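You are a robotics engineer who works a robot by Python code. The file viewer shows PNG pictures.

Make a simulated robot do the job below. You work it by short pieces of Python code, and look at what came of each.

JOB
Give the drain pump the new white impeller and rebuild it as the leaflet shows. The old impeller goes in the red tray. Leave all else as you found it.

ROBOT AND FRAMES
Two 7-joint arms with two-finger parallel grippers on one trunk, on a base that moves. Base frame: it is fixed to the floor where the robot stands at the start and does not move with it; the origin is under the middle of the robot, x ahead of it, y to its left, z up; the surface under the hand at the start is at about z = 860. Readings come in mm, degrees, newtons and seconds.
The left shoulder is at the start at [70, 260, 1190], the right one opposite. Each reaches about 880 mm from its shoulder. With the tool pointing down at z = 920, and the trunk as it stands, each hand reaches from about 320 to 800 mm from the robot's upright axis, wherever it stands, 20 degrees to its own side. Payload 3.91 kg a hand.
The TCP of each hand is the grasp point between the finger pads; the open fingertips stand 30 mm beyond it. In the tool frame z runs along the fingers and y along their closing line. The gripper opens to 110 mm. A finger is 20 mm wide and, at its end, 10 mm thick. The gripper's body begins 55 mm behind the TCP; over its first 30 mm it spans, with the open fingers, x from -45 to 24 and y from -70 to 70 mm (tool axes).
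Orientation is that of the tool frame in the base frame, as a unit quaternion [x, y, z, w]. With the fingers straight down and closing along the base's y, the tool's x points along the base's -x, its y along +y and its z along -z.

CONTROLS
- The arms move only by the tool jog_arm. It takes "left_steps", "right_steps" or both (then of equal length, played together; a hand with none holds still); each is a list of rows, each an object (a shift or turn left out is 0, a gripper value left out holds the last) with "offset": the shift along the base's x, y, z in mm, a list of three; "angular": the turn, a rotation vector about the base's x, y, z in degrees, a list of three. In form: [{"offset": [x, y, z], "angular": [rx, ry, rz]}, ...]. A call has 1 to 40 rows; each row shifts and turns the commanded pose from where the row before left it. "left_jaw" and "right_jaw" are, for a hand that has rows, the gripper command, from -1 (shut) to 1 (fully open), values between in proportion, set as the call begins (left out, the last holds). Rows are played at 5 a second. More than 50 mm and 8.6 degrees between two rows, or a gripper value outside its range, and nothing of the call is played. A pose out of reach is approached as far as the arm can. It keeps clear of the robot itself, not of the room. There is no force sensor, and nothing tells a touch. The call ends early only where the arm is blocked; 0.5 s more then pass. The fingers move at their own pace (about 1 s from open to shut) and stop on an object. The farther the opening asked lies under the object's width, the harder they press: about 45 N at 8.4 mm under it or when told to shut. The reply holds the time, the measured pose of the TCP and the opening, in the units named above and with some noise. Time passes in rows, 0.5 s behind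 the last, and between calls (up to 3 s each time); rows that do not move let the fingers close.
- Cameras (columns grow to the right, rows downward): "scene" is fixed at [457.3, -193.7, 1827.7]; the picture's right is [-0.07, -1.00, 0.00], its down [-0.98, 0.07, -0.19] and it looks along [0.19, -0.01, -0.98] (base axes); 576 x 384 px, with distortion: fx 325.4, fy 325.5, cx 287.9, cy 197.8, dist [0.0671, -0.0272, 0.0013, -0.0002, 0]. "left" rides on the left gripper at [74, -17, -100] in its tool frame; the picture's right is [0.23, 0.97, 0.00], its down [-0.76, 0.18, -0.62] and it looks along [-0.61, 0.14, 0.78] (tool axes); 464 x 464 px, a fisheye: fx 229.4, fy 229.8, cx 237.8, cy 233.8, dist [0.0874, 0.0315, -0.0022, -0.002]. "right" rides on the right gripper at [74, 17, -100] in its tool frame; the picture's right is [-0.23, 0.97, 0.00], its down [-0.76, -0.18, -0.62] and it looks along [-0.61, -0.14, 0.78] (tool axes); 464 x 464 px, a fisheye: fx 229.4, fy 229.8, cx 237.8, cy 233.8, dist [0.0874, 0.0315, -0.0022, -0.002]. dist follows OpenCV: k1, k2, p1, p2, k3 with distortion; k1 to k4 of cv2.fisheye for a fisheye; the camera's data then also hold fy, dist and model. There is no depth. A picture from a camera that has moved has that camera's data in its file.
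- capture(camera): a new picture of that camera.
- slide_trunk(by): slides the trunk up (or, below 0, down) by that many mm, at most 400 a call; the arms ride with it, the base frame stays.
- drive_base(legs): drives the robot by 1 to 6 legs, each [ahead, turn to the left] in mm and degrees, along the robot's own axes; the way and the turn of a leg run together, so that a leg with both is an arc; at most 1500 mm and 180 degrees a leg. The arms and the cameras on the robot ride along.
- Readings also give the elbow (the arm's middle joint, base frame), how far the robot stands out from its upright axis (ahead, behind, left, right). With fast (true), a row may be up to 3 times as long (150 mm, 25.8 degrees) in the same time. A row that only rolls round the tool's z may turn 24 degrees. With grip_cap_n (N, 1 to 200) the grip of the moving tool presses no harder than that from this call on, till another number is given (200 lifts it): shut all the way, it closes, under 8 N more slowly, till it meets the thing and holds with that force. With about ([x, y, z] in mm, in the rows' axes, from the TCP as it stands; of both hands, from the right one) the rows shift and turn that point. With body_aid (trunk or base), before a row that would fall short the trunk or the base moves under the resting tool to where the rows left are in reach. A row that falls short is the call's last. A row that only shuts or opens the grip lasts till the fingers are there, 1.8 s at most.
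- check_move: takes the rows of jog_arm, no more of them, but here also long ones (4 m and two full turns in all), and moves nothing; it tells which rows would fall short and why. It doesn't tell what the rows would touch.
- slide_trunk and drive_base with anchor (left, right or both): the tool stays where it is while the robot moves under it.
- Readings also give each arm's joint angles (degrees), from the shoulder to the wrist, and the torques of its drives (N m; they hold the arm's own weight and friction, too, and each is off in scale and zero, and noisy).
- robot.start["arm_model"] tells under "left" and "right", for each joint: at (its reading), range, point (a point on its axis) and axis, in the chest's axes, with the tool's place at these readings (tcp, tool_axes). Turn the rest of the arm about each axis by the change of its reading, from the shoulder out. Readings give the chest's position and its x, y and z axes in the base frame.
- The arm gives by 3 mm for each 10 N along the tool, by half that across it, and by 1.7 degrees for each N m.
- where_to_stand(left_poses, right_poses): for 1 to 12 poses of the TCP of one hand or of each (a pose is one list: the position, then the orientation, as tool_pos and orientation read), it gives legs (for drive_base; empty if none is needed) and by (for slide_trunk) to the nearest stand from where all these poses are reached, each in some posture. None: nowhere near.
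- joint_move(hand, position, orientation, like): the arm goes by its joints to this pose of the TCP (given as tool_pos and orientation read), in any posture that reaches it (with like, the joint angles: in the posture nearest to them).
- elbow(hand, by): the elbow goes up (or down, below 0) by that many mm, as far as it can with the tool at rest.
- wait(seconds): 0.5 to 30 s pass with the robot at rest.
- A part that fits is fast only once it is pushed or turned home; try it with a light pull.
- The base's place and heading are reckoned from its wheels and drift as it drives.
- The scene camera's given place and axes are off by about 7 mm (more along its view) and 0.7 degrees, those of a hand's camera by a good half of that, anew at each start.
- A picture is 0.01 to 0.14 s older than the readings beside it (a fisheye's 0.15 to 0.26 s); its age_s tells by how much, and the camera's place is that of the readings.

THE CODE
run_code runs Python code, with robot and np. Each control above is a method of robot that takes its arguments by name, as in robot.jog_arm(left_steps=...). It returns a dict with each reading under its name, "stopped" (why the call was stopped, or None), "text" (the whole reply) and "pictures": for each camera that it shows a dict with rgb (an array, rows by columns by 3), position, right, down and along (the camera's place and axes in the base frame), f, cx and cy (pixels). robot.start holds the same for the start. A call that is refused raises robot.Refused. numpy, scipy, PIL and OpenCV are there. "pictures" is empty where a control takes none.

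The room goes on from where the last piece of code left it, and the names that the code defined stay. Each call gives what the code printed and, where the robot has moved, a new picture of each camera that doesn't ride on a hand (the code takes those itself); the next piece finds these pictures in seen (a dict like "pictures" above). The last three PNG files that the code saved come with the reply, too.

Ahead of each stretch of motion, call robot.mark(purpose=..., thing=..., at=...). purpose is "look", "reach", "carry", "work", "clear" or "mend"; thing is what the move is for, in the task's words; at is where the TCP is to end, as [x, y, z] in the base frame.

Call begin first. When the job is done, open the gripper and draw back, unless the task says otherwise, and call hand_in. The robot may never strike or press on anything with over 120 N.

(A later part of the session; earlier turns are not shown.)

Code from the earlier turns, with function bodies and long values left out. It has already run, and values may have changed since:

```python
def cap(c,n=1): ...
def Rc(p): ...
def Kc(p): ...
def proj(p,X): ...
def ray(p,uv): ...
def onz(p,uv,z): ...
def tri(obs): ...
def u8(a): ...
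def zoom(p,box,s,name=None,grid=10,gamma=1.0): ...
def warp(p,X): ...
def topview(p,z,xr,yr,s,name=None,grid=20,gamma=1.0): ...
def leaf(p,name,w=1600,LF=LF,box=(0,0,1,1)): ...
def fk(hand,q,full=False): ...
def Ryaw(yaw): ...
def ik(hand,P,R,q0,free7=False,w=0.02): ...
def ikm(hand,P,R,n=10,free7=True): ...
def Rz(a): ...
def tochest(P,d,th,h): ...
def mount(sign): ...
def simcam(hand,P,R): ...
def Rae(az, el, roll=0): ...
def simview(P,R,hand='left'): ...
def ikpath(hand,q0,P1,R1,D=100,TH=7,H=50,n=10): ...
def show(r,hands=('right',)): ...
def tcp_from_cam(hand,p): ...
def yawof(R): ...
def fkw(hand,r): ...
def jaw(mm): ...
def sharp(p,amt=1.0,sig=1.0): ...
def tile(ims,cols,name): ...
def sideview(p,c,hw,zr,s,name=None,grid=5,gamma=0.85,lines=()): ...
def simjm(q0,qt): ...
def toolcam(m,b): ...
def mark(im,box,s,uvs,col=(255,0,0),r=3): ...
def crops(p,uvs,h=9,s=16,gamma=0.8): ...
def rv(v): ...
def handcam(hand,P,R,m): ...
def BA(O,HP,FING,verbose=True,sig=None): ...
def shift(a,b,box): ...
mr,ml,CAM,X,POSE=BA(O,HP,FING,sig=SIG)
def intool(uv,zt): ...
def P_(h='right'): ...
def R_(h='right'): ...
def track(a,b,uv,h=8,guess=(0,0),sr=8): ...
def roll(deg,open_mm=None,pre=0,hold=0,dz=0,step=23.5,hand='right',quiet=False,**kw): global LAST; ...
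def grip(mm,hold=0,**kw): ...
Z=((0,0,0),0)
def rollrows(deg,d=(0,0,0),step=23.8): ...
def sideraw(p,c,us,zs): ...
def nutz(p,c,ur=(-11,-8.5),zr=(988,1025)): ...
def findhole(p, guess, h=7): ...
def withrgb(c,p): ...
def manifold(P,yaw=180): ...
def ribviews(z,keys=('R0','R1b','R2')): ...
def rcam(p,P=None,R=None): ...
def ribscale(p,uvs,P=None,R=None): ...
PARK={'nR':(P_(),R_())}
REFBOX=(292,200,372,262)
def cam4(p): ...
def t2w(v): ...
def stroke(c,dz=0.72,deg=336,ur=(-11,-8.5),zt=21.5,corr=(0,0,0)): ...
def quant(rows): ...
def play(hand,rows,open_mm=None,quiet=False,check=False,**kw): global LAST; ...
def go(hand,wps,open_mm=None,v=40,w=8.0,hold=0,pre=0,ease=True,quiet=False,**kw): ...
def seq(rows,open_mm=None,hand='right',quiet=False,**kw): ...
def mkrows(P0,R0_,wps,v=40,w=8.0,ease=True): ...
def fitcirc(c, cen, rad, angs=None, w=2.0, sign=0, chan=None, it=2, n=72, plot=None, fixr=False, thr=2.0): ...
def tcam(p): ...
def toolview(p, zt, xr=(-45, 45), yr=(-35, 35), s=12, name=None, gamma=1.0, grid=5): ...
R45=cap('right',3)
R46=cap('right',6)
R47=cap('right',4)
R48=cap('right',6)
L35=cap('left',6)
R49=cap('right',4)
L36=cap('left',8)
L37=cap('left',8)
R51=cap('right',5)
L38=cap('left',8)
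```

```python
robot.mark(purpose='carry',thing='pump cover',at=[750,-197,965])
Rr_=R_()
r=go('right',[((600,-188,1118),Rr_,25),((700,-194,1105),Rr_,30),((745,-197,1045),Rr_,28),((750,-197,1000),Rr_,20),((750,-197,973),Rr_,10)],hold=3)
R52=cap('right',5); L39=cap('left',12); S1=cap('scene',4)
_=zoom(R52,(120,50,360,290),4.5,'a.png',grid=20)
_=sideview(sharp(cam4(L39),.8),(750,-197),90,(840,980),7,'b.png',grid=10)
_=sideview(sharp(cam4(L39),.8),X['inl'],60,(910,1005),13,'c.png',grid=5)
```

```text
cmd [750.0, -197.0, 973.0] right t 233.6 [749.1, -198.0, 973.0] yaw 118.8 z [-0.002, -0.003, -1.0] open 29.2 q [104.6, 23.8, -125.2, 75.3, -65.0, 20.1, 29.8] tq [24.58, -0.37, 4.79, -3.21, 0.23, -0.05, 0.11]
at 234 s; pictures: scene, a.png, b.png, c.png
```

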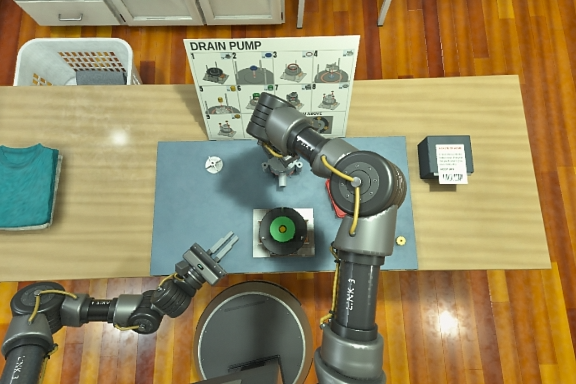

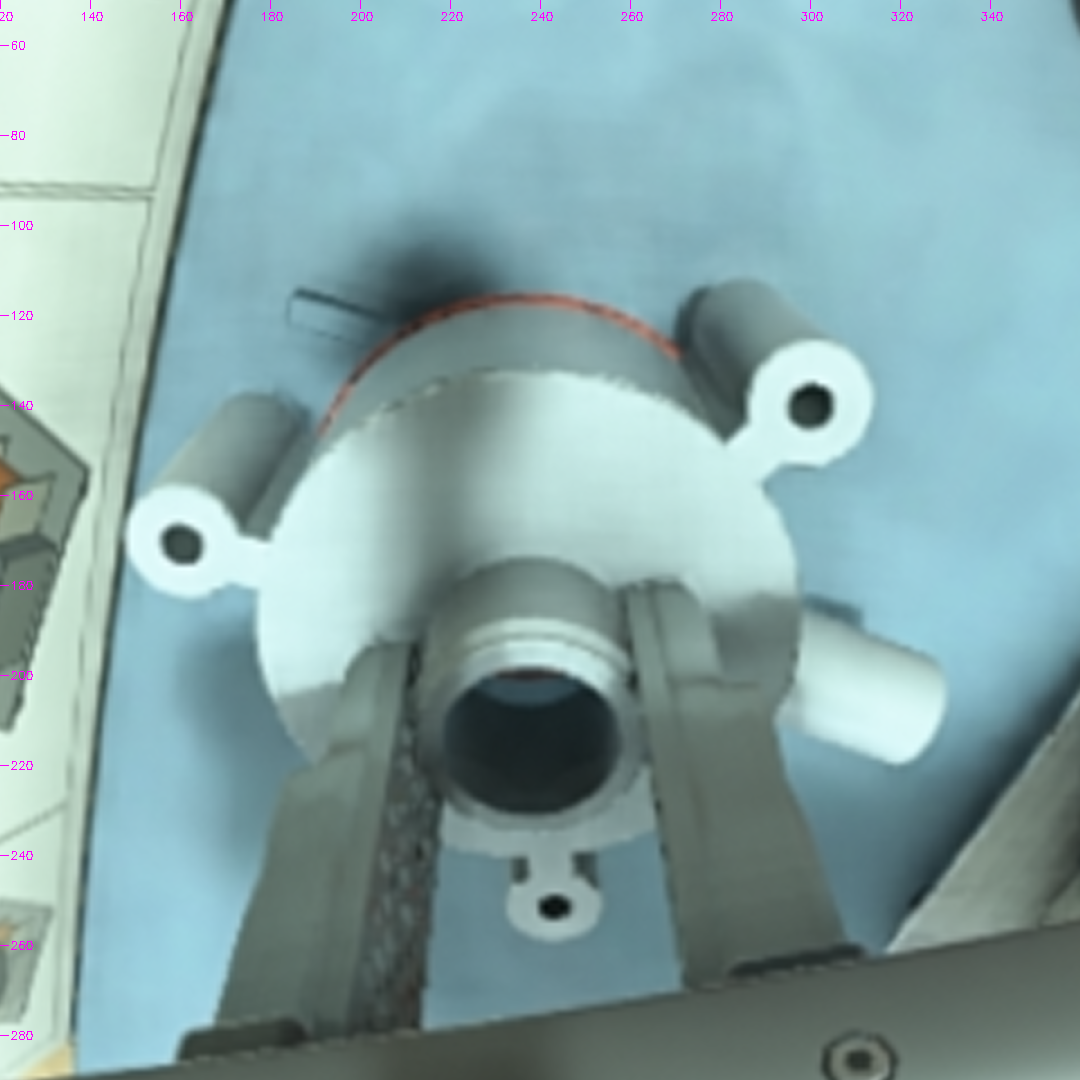

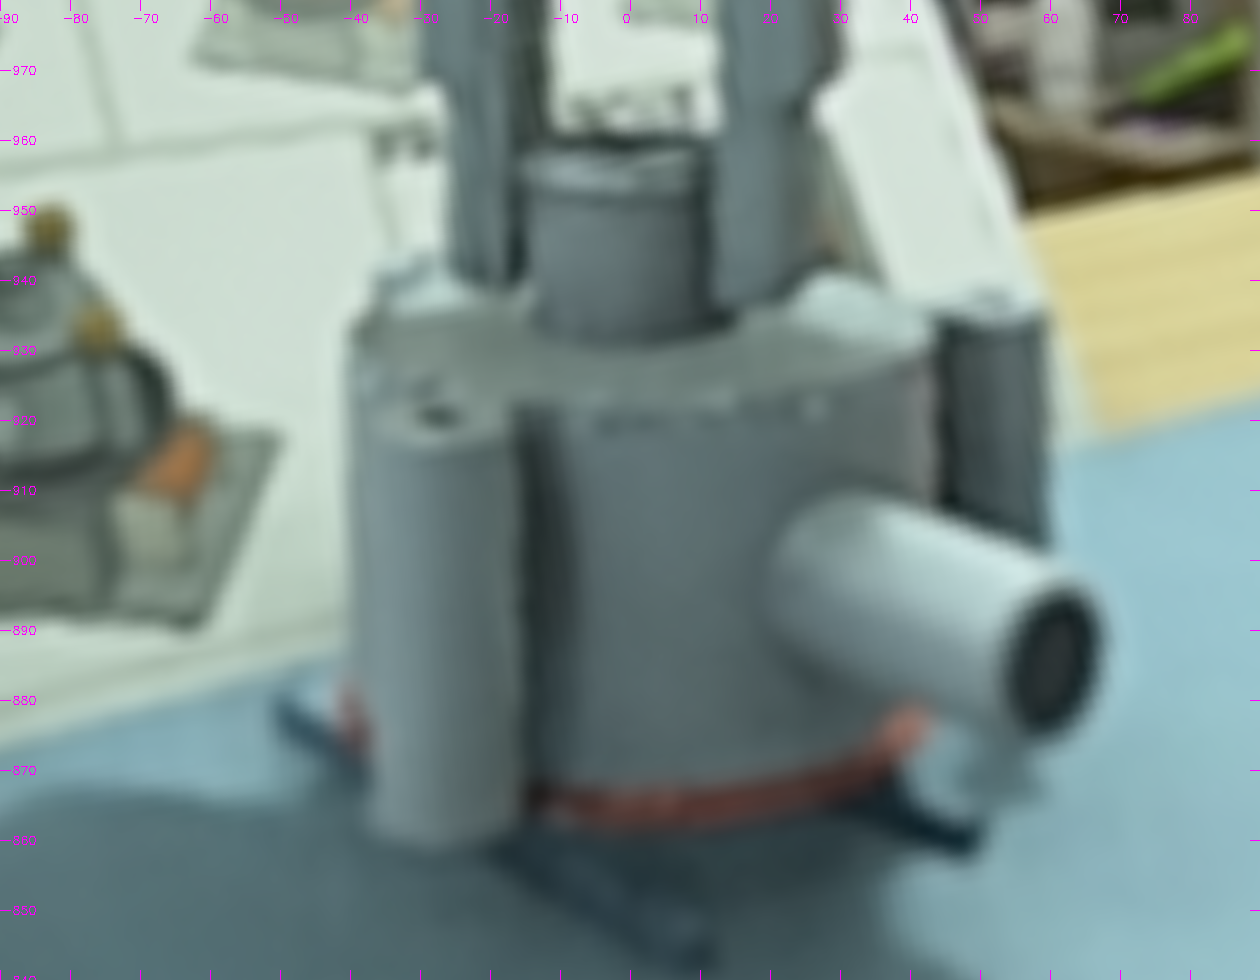

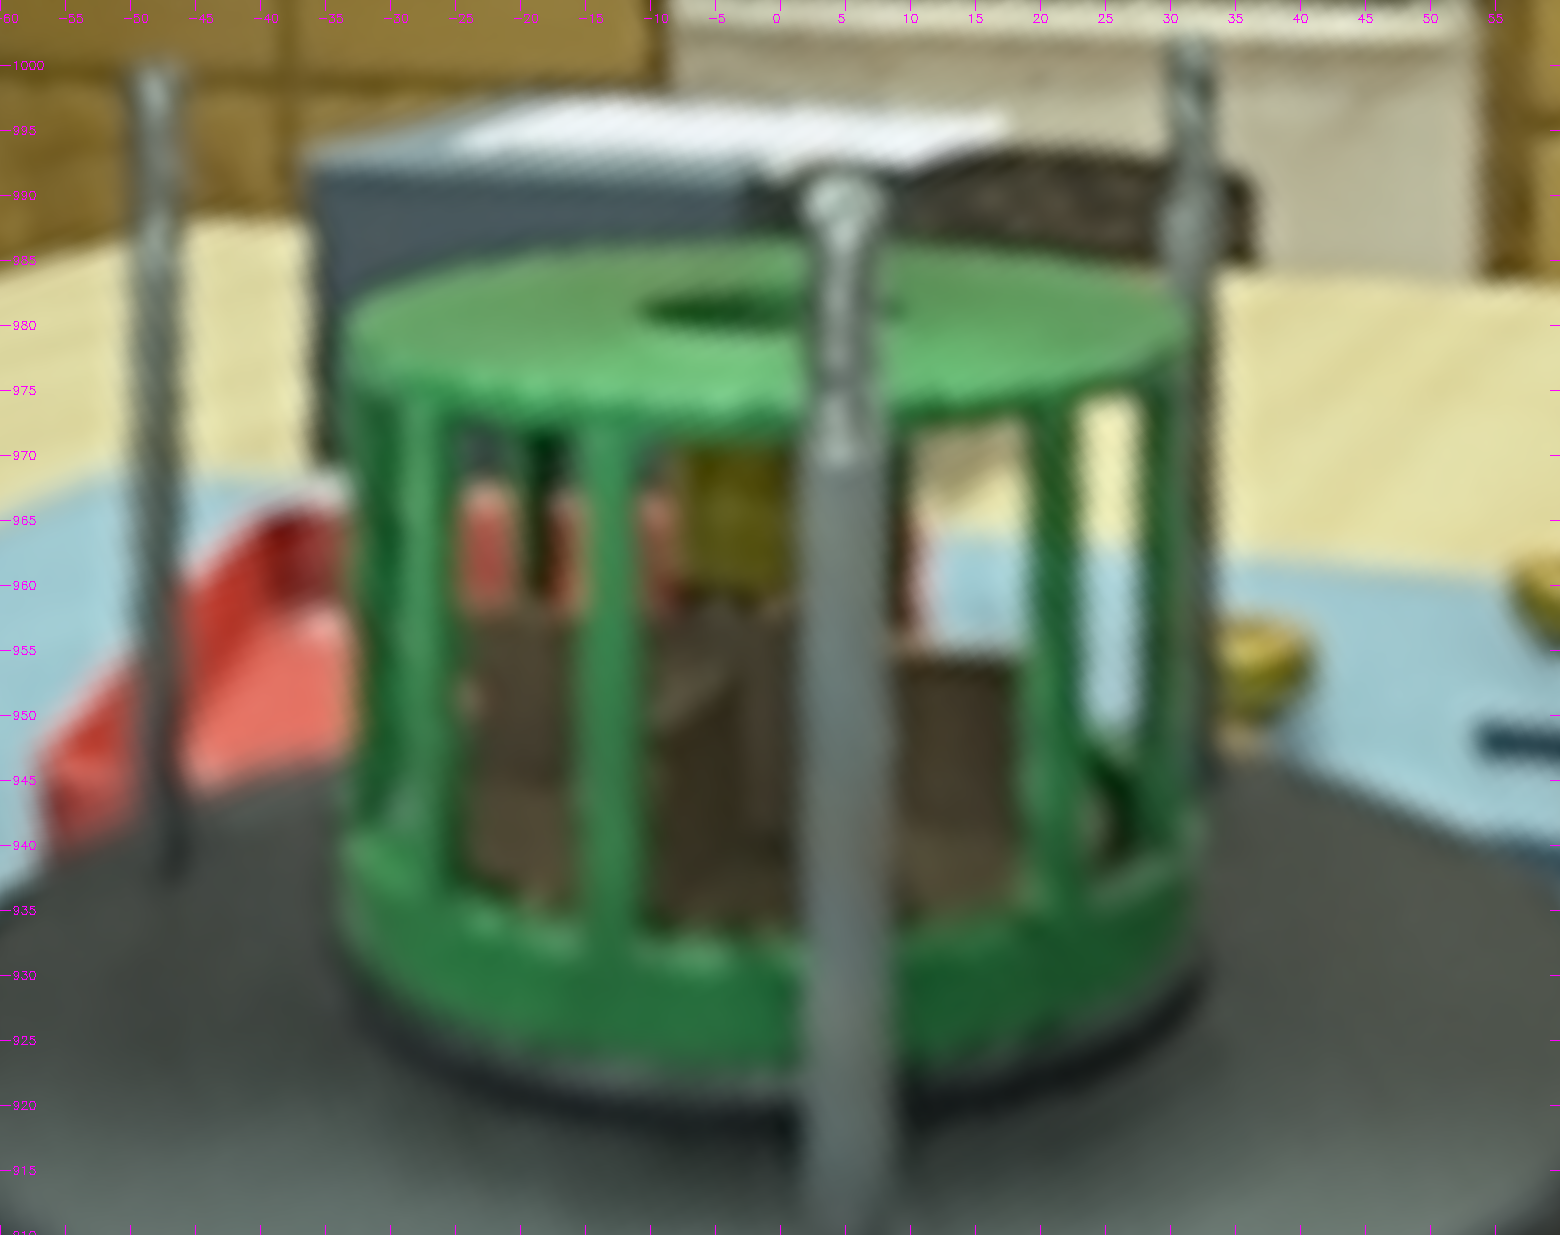

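```python
r=go('right',[(P_()+[0,0,-9],R_(),2.3)],hold=2,ease=False)
R53=cap('right',3); L40=cap('left',6)
print(np.array(r['right_tool_pos'])-P_(),fkw('right',r)[0]-P_(),tcp_from_cam('right',R53)[0]-P_())
a=sideview(sharp(cam4(L39),.8),(750,-197),70,(835,965),6,grid=10); b=sideview(sharp(cam4(L40),.8),(750,-197),70,(835,965),6,grid=10)
tile([a,b],2,'b.png')
uv=proj(cam4(L39),[750,-197,950]); u2=track(L39,L40,uv,h=10,guess=(-1,5),sr=4); print(uv,u2,np.linalg.norm(np.array(u2)-uv)/np.linalg.norm(proj(cam4(L39),[750,-197,941])-uv)*9)
```

```text
cmd [750.0, -197.0, 964.0] right t 234.8 [749.5, -198.4, 964.8] yaw 118.8 z [-0.002, -0.003, -1.0] open 29.2 q [103.7, 23.6, -125.2, 74.8, -64.5, 19.7, 29.7] tq [24.84, -1.02, 4.46, -3.13, 0.27, -0.03, 0.09]
[-0.5 -1.4  0.8] [-0.88  1.08  1.73] [-0.7  -0.21  1.58]
[207.02  89.39] (205.88, 94.73) 8.236129368670953
at 235 s; pictures: scene, b.png
```

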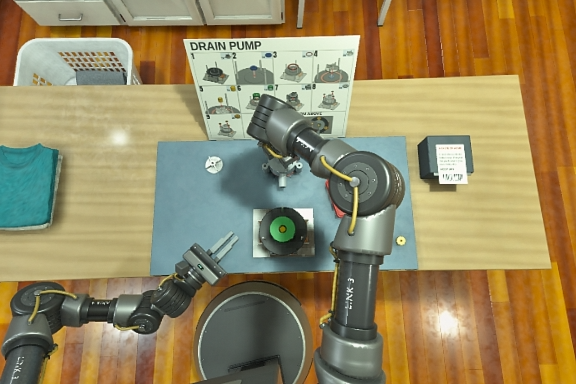

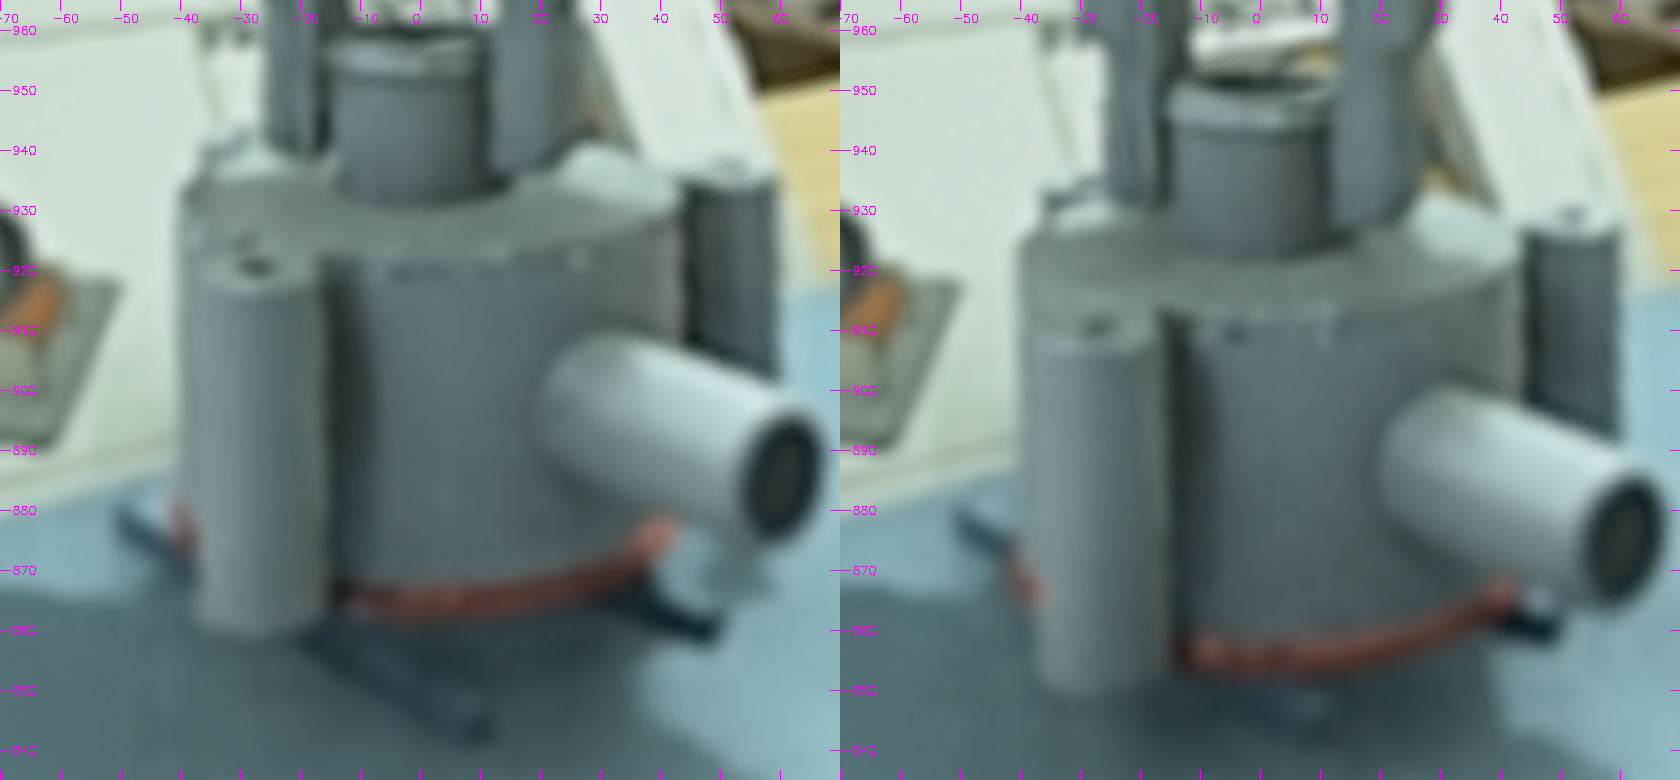

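```python
r=seq([((0,0,-2),0),Z,Z])
L41=cap('left',6)
u3=track(L40,L41,u2,h=10,sr=4); print(u2,u3,np.linalg.norm(np.array(u3)-u2)/np.linalg.norm(proj(cam4(L39),[750,-197,941])-uv)*9)
```

```text
cmd [750.0, -197.0, 962.0] right t 235.5 [749.3, -198.4, 964.7] yaw 118.8 z [-0.001, -0.002, -1.0] open 29.2 q [103.7, 23.7, -125.2, 74.9, -64.5, 19.5, 29.8] tq [22.1, -0.96, 3.92, -1.83, 0.22, 0.2, 0.09]
(205.88, 94.73) (205.94, 94.77) 0.10879980304202128
at 236 s; pictures: scene
```

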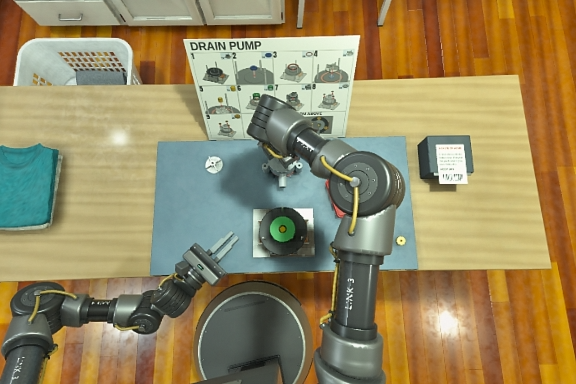

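```python
robot.mark(purpose='work',thing='red seal clinging to the cover',at=[750,-197,974])
r=seq([((0,0,2),0),((0,0,4),0),((0,0,6),0),Z,Z])
L42=cap('left',8); R54=cap('right',3)
a=sideview(sharp(cam4(L41),.8),(750,-197),70,(835,965),6,grid=10); b=sideview(sharp(cam4(L42),.8),(750,-197),70,(835,965),6,grid=10)
tile([a,b],2,'b.png')
```

```text
cmd [750.0, -197.0, 974.0] right t 236.6 [750.5, -197.8, 974.1] yaw 118.8 z [-0.003, -0.001, -1.0] open 29.2 q [104.7, 23.7, -124.9, 75.0, -65.4, 20.3, 29.6] tq [25.69, -1.32, 4.71, -3.65, 0.08, 0.02, 0.05]
at 237 s; pictures: scene, b.png
```

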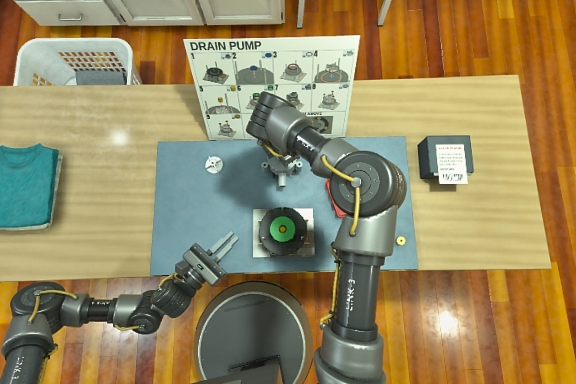

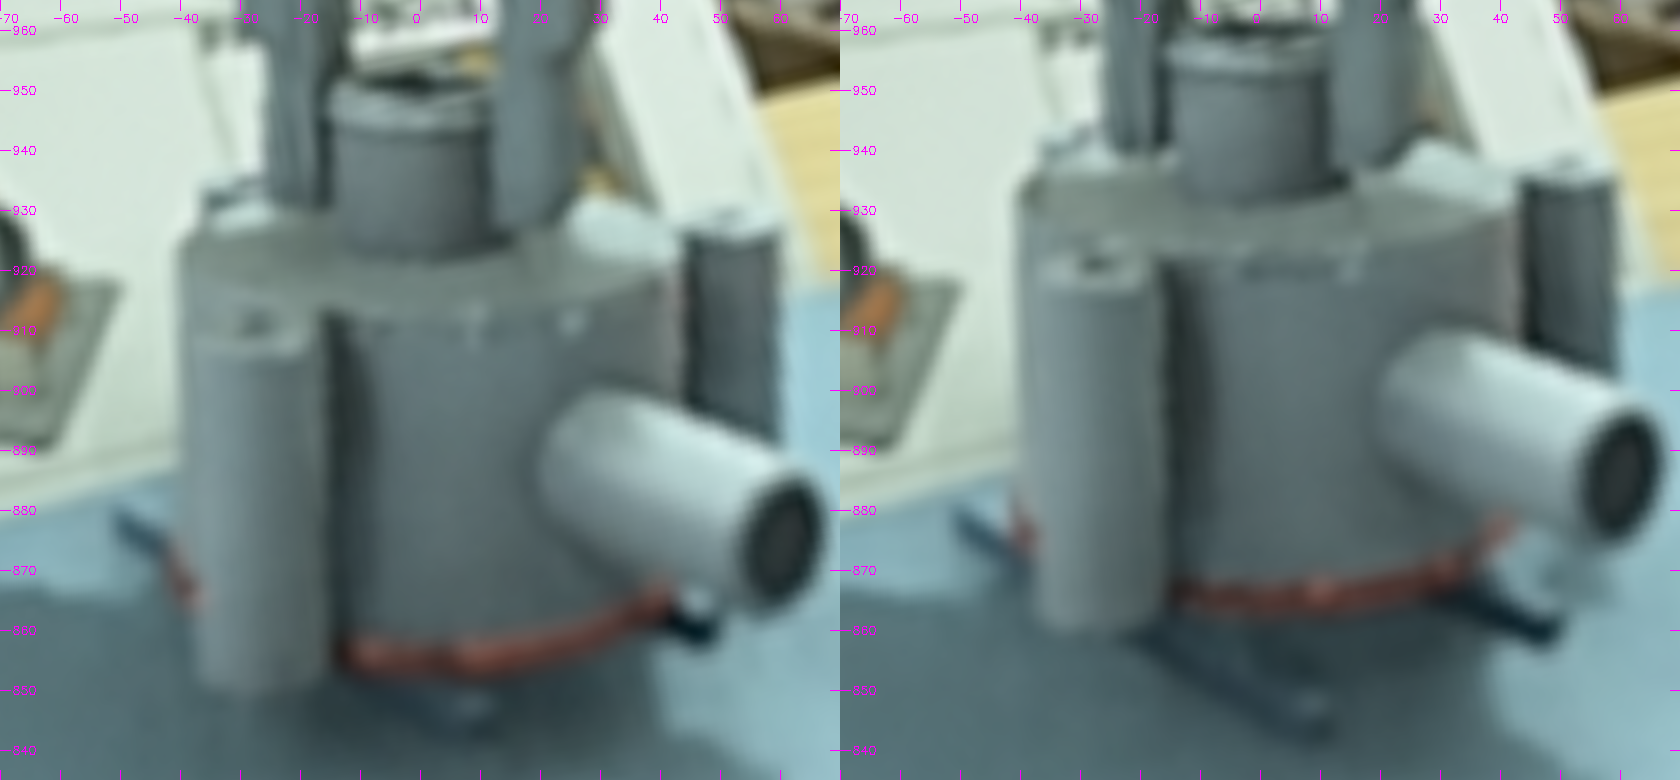

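```python
robot.mark(purpose='carry',thing='pump cover',at=[750,-197,964])
r=go('right',[(P_()+[0,0,-6],R_(),4),(P_()+[0,0,-10.4],R_(),2.2)],hold=1,ease=False,quiet=True); PARK['cover']=(P_(),R_())
robot.mark(purpose='clear',thing='pump cover',at=[750,-197,1000])
r=seq([Z],open_mm=46); R55=cap('right',4)
robot.mark(purpose='reach',thing='green cage',at=[541.5,-183.5,998])
Rr_=R_()
r=go('right',[(P_()+[0,0,30],Rr_,16),((720,-195,1045),Rr_,40)],ease=False,quiet=True)
r=go('right',[((620,-188,1066),Rr_,42),((548,-184,1060),Rr_,38),((541.8,-183.6,1046),Rr_,16),((541.8,-183.6,998),Rr_,12)],open_mm=78,hold=3)
R56=cap('right',6); L43=cap('left',8)
print(fitcirc(tcam(R56),(0,0,15.5),32.4,w=3,chan=(-1,2,-1),sign=-1),fitcirc(tcam(R56),(0,0,14.5),10,w=3,sign=1))
tile([zoom(R55,(120,70,360,290),3.5,grid=20),zoom(R56,(120,70,360,290),4.2,grid=20)],2,'c.png')
_=sideview(sharp(cam4(L43),.8),X['inl'],65,(915,1010),11,'b.png',grid=5)
```

```text
cmd [750.0, -197.0, 963.6] right t 238.3 [749.1, -196.5, 963.9] yaw 118.8 z [-0.002, -0.003, -1.0] open 46.4 q [103.4, 23.6, -124.9, 74.6, -64.7, 19.4, 29.6] tq [24.78, -0.53, 4.67, -2.79, 0.12, -0.05, 0.09]
cmd [541.8, -183.6, 998.0] right t 242.6 [541.7, -182.7, 999.0] yaw 118.8 z [-0.002, -0.003, -1.0] open 78.4 q [113.0, 35.2, -117.6, 130.4, -67.7, 5.6, 69.7] tq [17.62, -1.39, 4.43, -1.54, 0.16, -0.07, 0.09]
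(array([ 1.37,  0.22, 15.5 ]), 31.85, 58, 72) (array([ 1.58,  0.26, 14.5 ]), 10.14, 57, 72)
at 243 s; pictures: scene, b.png
```

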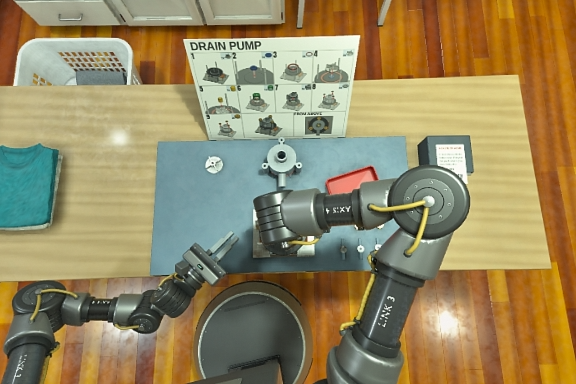

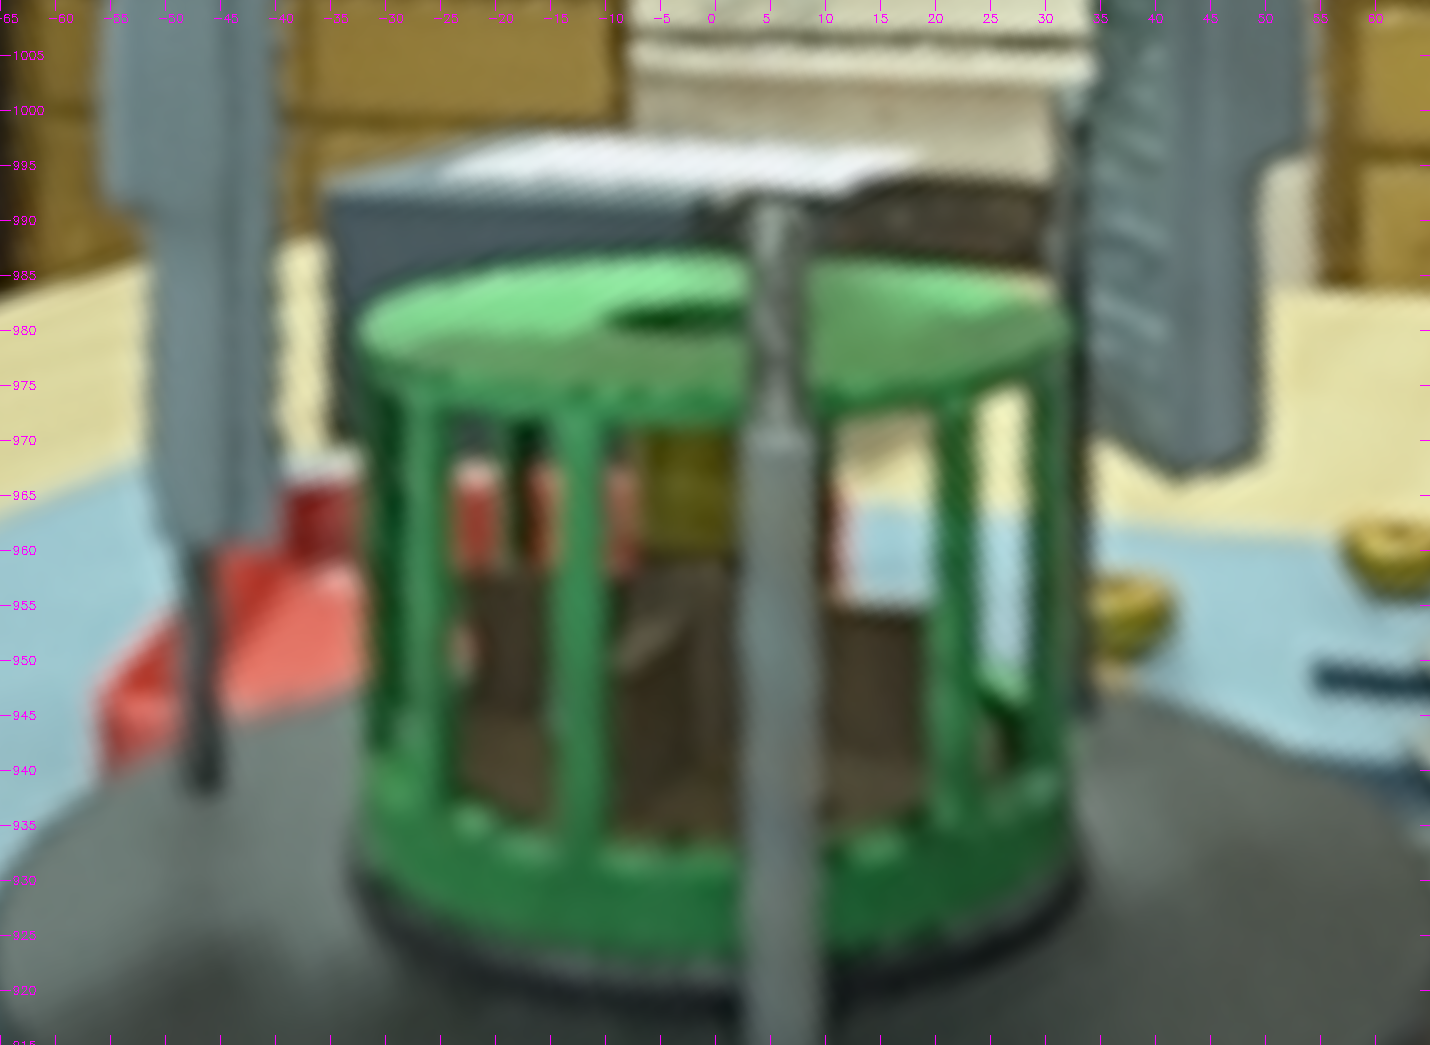

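```python
r=seq([(t2w((1.1,0.3)),0),Z]); R57=cap('right',5)
print(fitcirc(tcam(R57),(0,0,16),32,w=3,chan=(-1,2,-1),sign=-1))
robot.mark(purpose='carry',thing='green cage',at=[680,-55,932])
r=seq([Z,Z],open_mm=0,grip_cap_n=20); CAGE0=(P_(),R_()); R58=cap('right',5); L44=cap('left',6)
print(fitcirc(tcam(R58),(0,0,16),32,w=2,chan=(-1,2,-1),sign=-1))
r=seq([((0,0,2),0),((0,0,3),0),((0,0,5),0),Z,Z]); R59=cap('right',4); L45=cap('left',8)
print(fitcirc(tcam(R59),(0,0,16),32,w=2,chan=(-1,2,-1),sign=-1),shift(L44,L45,REFBOX))
tile([zoom(p,(130,70,350,290),4.3,grid=20) for p in (R57,R59)],2,'c.png')
_=sideview(sharp(cam4(L45),.8),X['inl'],65,(915,1010),11,'b.png',grid=5)
```

```text
cmd [542.1, -184.7, 998.0] right t 243.3 [541.8, -184.6, 998.4] yaw 118.8 z [-0.002, -0.003, -1.0] open 78.4 q [113.1, 35.4, -117.6, 130.4, -67.8, 5.7, 69.5] tq [17.47, -2.33, 4.47, -1.94, 0.18, -0.09, 0.03]
(array([-0.03, -0.1 , 16.  ]), 31.89, 60, 72)
cmd [542.1, -184.7, 998.0] right t 244.9 [542.2, -184.7, 998.3] yaw 118.8 z [-0.002, -0.003, -1.0] open 64.3 q [113.1, 35.5, -117.6, 130.2, -67.8, 5.7, 69.3] tq [17.72, -1.97, 4.52, -1.51, 0.12, -0.09, 0.06]
(array([-0.74, -0.11, 16.  ]), 31.9, 54, 72)
cmd [542.1, -184.7, 1008.0] right t 246.0 [541.8, -185.5, 1008.5] yaw 118.8 z [-0.002, -0.003, -1.0] open 64.3 q [114.3, 35.7, -117.0, 130.6, -68.3, 7.3, 69.6] tq [18.03, -1.71, 4.55, -2.06, 0.1, 0.04, 0.02]
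(array([-0.72, -0.09, 16.  ]), 31.89, 51, 72) (array([-0.01,  0.05], dtype=float32), 0.997)
at 246 s; pictures: scene, c.png, b.png
```

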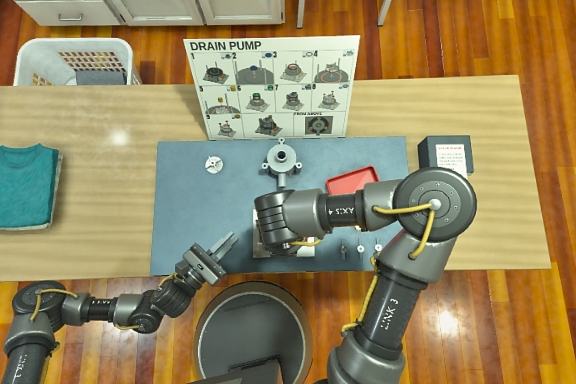

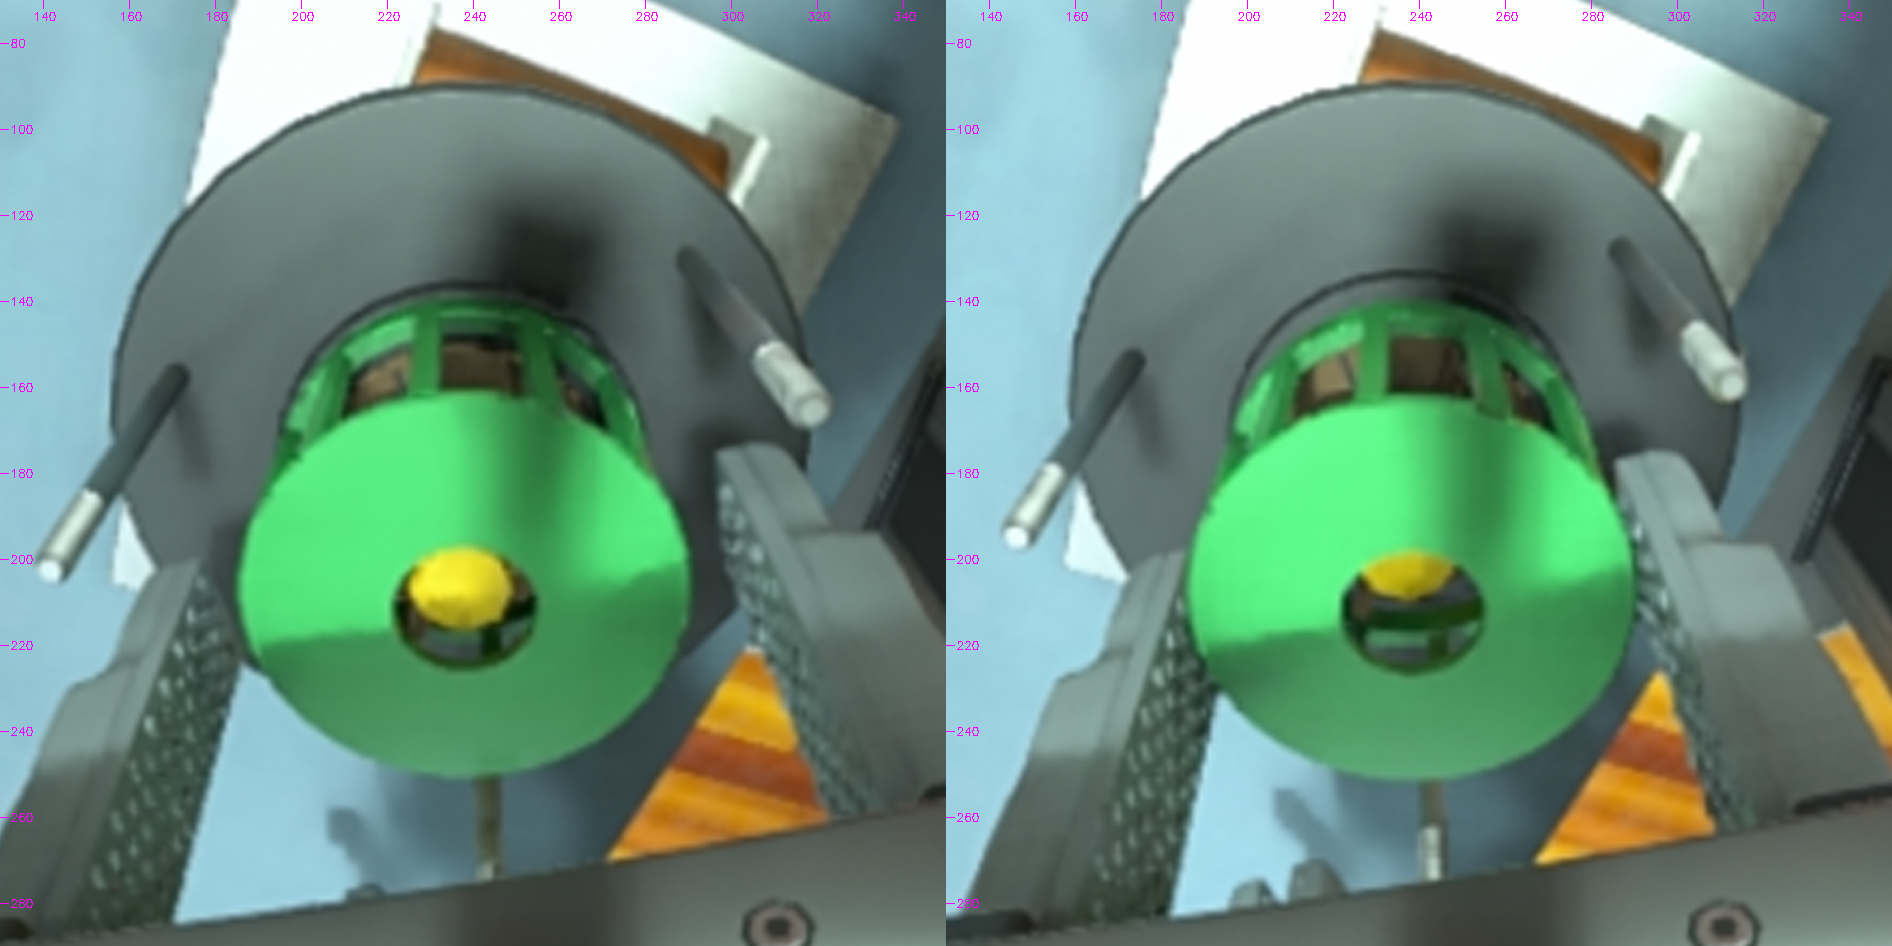

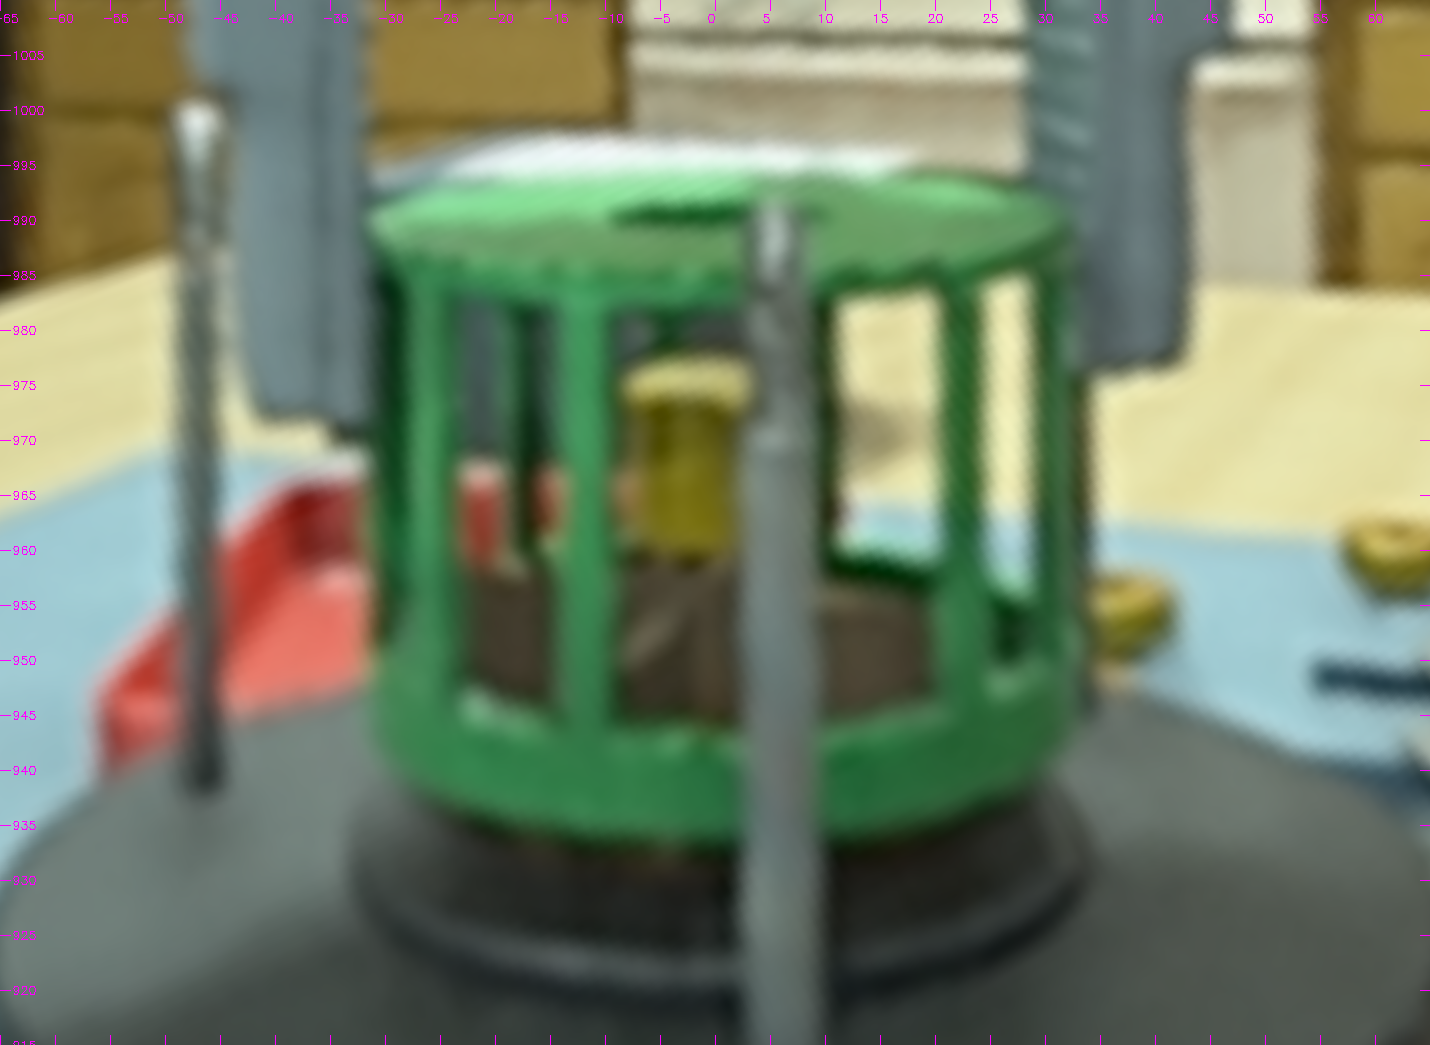

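```python
p0=P_(); Rr_=R_()
r=go('right',[(p0+[0,0,40],Rr_,10),(p0+[0,0,70],Rr_,16),((575,-150,1084),Rr_,32),((650,-76,1055),Rr_,36),((672,-55,990),Rr_,32),((672,-55,938),Rr_,16),((672,-55,928.6),Rr_,3)],hold=2)
R60=cap('right',4); L46=cap('left',12); S2=cap('scene',6)
print(np.array(r['right_tool_pos'])-P_(),fkw('right',r)[0]-P_(),tcp_from_cam('right',R60)[0]-P_())
print(fitcirc(tcam(R60),(0,0,16),32,w=2,chan=(-1,2,-1),sign=-1))
_=sideview(sharp(cam4(L46),.8),X['inl'],45,(915,990),16,'b.png',grid=5)
_=sideview(sharp(cam4(L46),.8),(672,-55),60,(825,925),8,'c.png',grid=5)
_=topview(withrgb(CAM['S0'],S2),955,(480,600),(-245,-125),8,'a.png',grid=10,gamma=.6)
```

```text
cmd [672.0, -55.0, 928.6] right t 250.7 [671.8, -53.8, 928.4] yaw 118.8 z [-0.002, -0.003, -1.0] open 64.3 q [100.8, 11.5, -120.9, 87.1, -61.9, 12.0, 53.8] tq [23.25, 0.15, 4.95, -2.54, 0.14, -0.06, 0.1]
[-0.2  1.2 -0.2] [0.56 1.39 1.21] [-0.64 -0.42 -0.68]
(array([-0.77, -0.09, 16.  ]), 31.93, 53, 72)
at 251 s; pictures: scene, b.png, c.png, a.png
```

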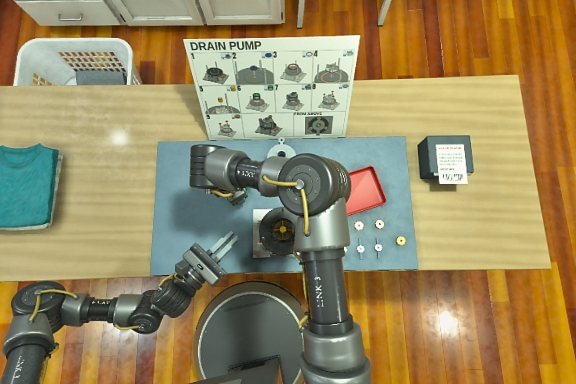

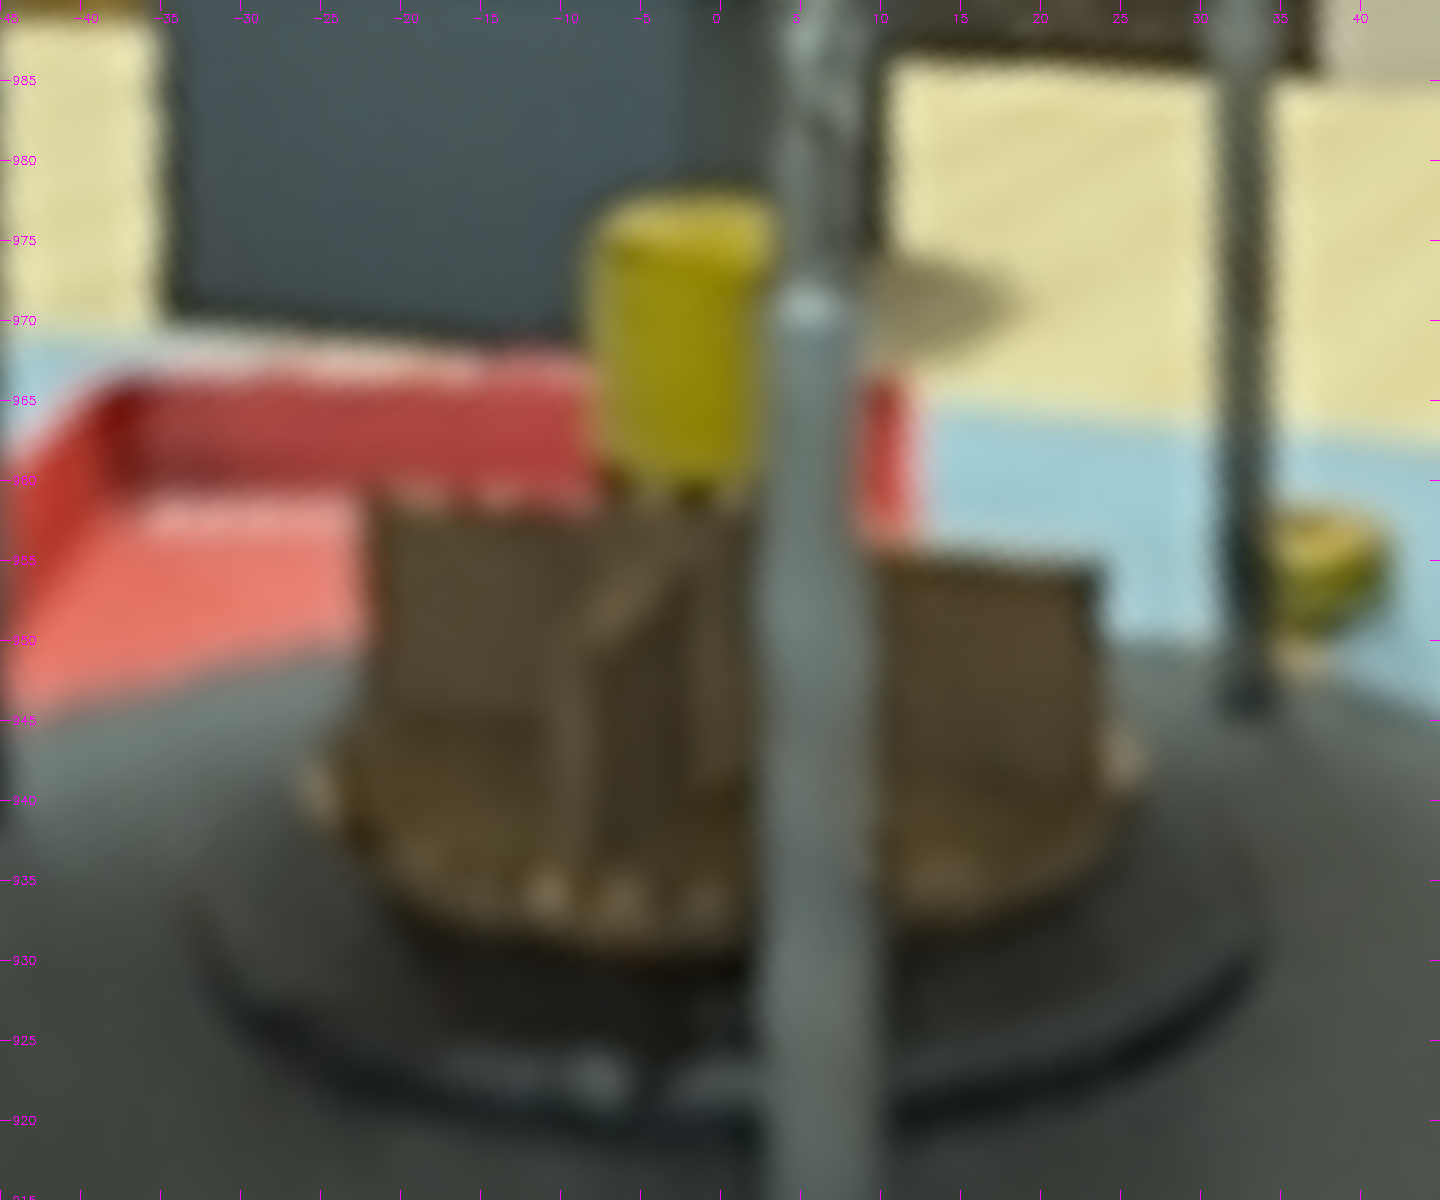

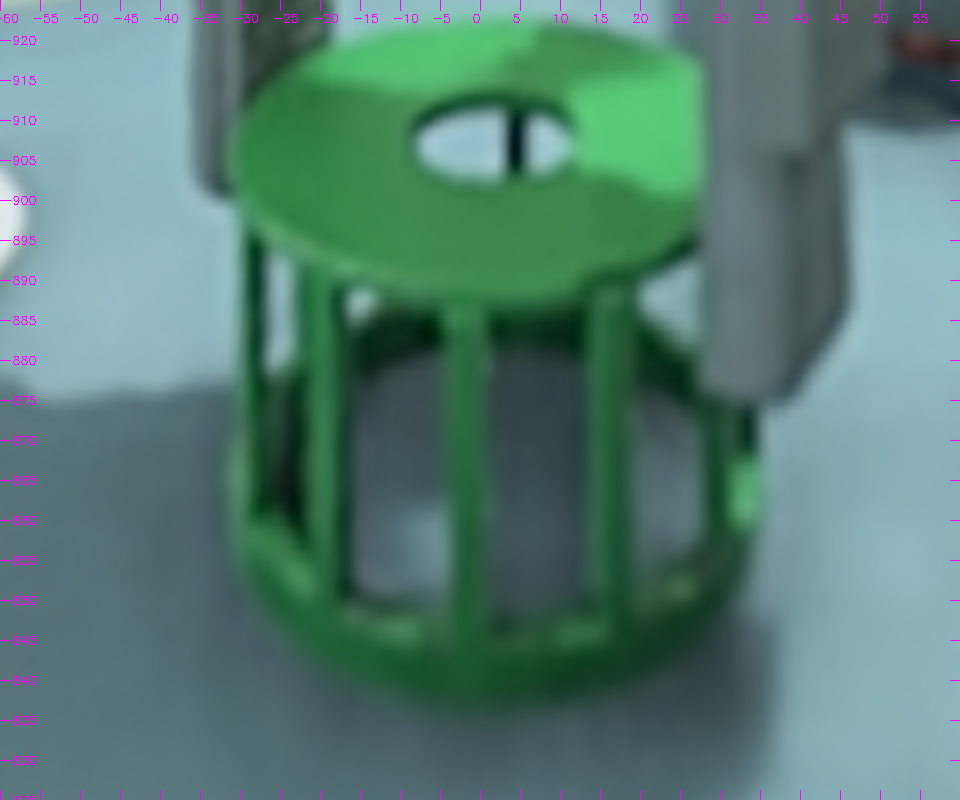

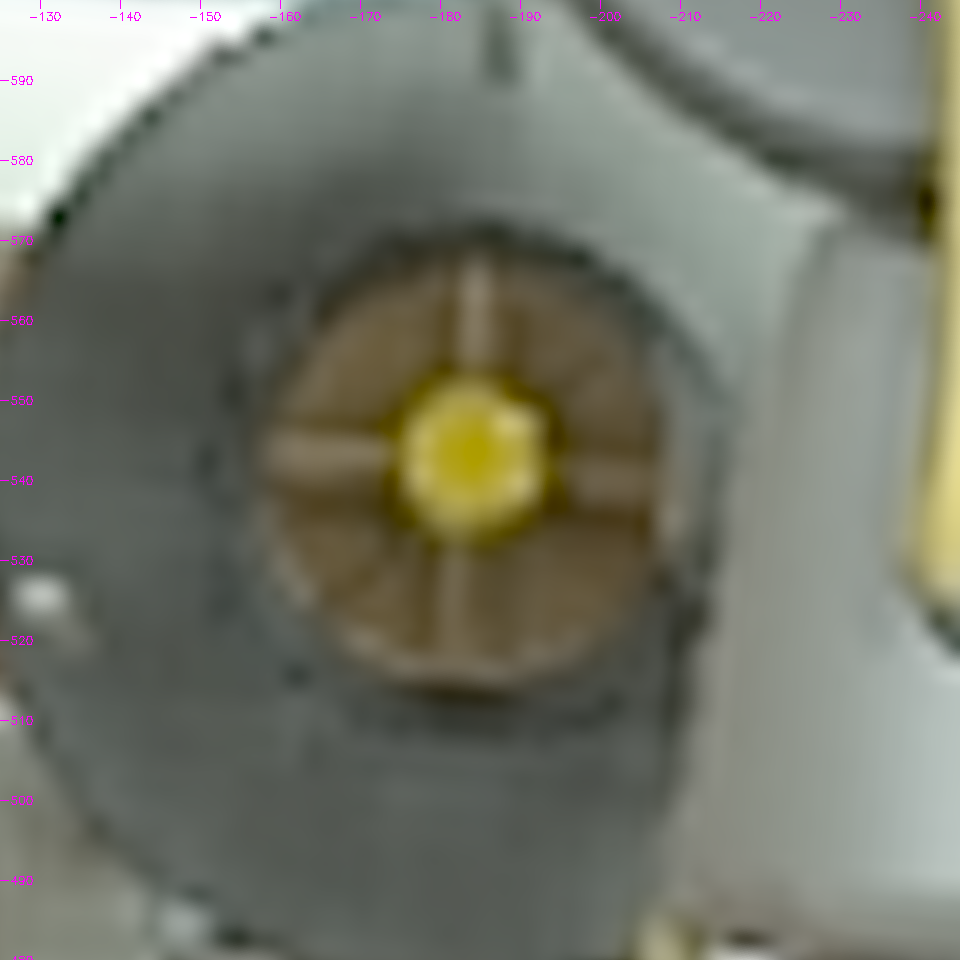

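```python
PARK['cage']=(P_(),R_())
robot.mark(purpose='clear',thing='green cage',at=[672,-55,965])
r=seq([Z],open_mm=78,quiet=True); R61=cap('right',4)
print(fitcirc(tcam(R61),(0,0,16),32,w=2,chan=(-1,2,-1),sign=-1))
robot.mark(purpose='reach',thing='yellow cap',at=[541.6,-184,994])
Rr_=R_()
r=go('right',[(P_()+[0,0,28],Rr_,16),((660,-66,1005),Ryaw(117),40)],ease=False,quiet=True)
r=go('right',[((610,-115,1055),Ryaw(112),42),((548,-178,1058),Ryaw(107),38),((541.7,-184,1040),Ryaw(106),18),((541.7,-184,994.5),Ryaw(106),12)],open_mm=28,hold=3)
R62=cap('right',6); L47=cap('left',8)
print(fitcirc(tcam(R62),(0,0,16.5),8,w=3,chan=(1,1,-2),sign=-1,angs=np.arange(100,261,5)))
_=zoom(R62,(170,130,310,270),7,'c.png',grid=10,gamma=.7)
_=sideview(sharp(cam4(L47),.8),X['inl'],40,(930,990),16,'b.png',grid=5)
```

```text
(array([-0.78, -0.  , 16.  ]), 31.97, 57, 72)
cmd [541.7, -184.0, 994.5] right t 255.6 [541.3, -183.5, 994.6] yaw 105.8 z [-0.004, 0.001, -1.0] open 30.5 q [111.0, 35.8, -116.3, 130.1, -68.8, 4.6, 82.3] tq [18.46, -1.33, 4.58, -1.75, 0.18, -0.02, 0.11]
(array([ 0.76, -0.53, 16.5 ]), 7.66, 30, 33)
at 256 s; pictures: scene, c.png, b.png
```

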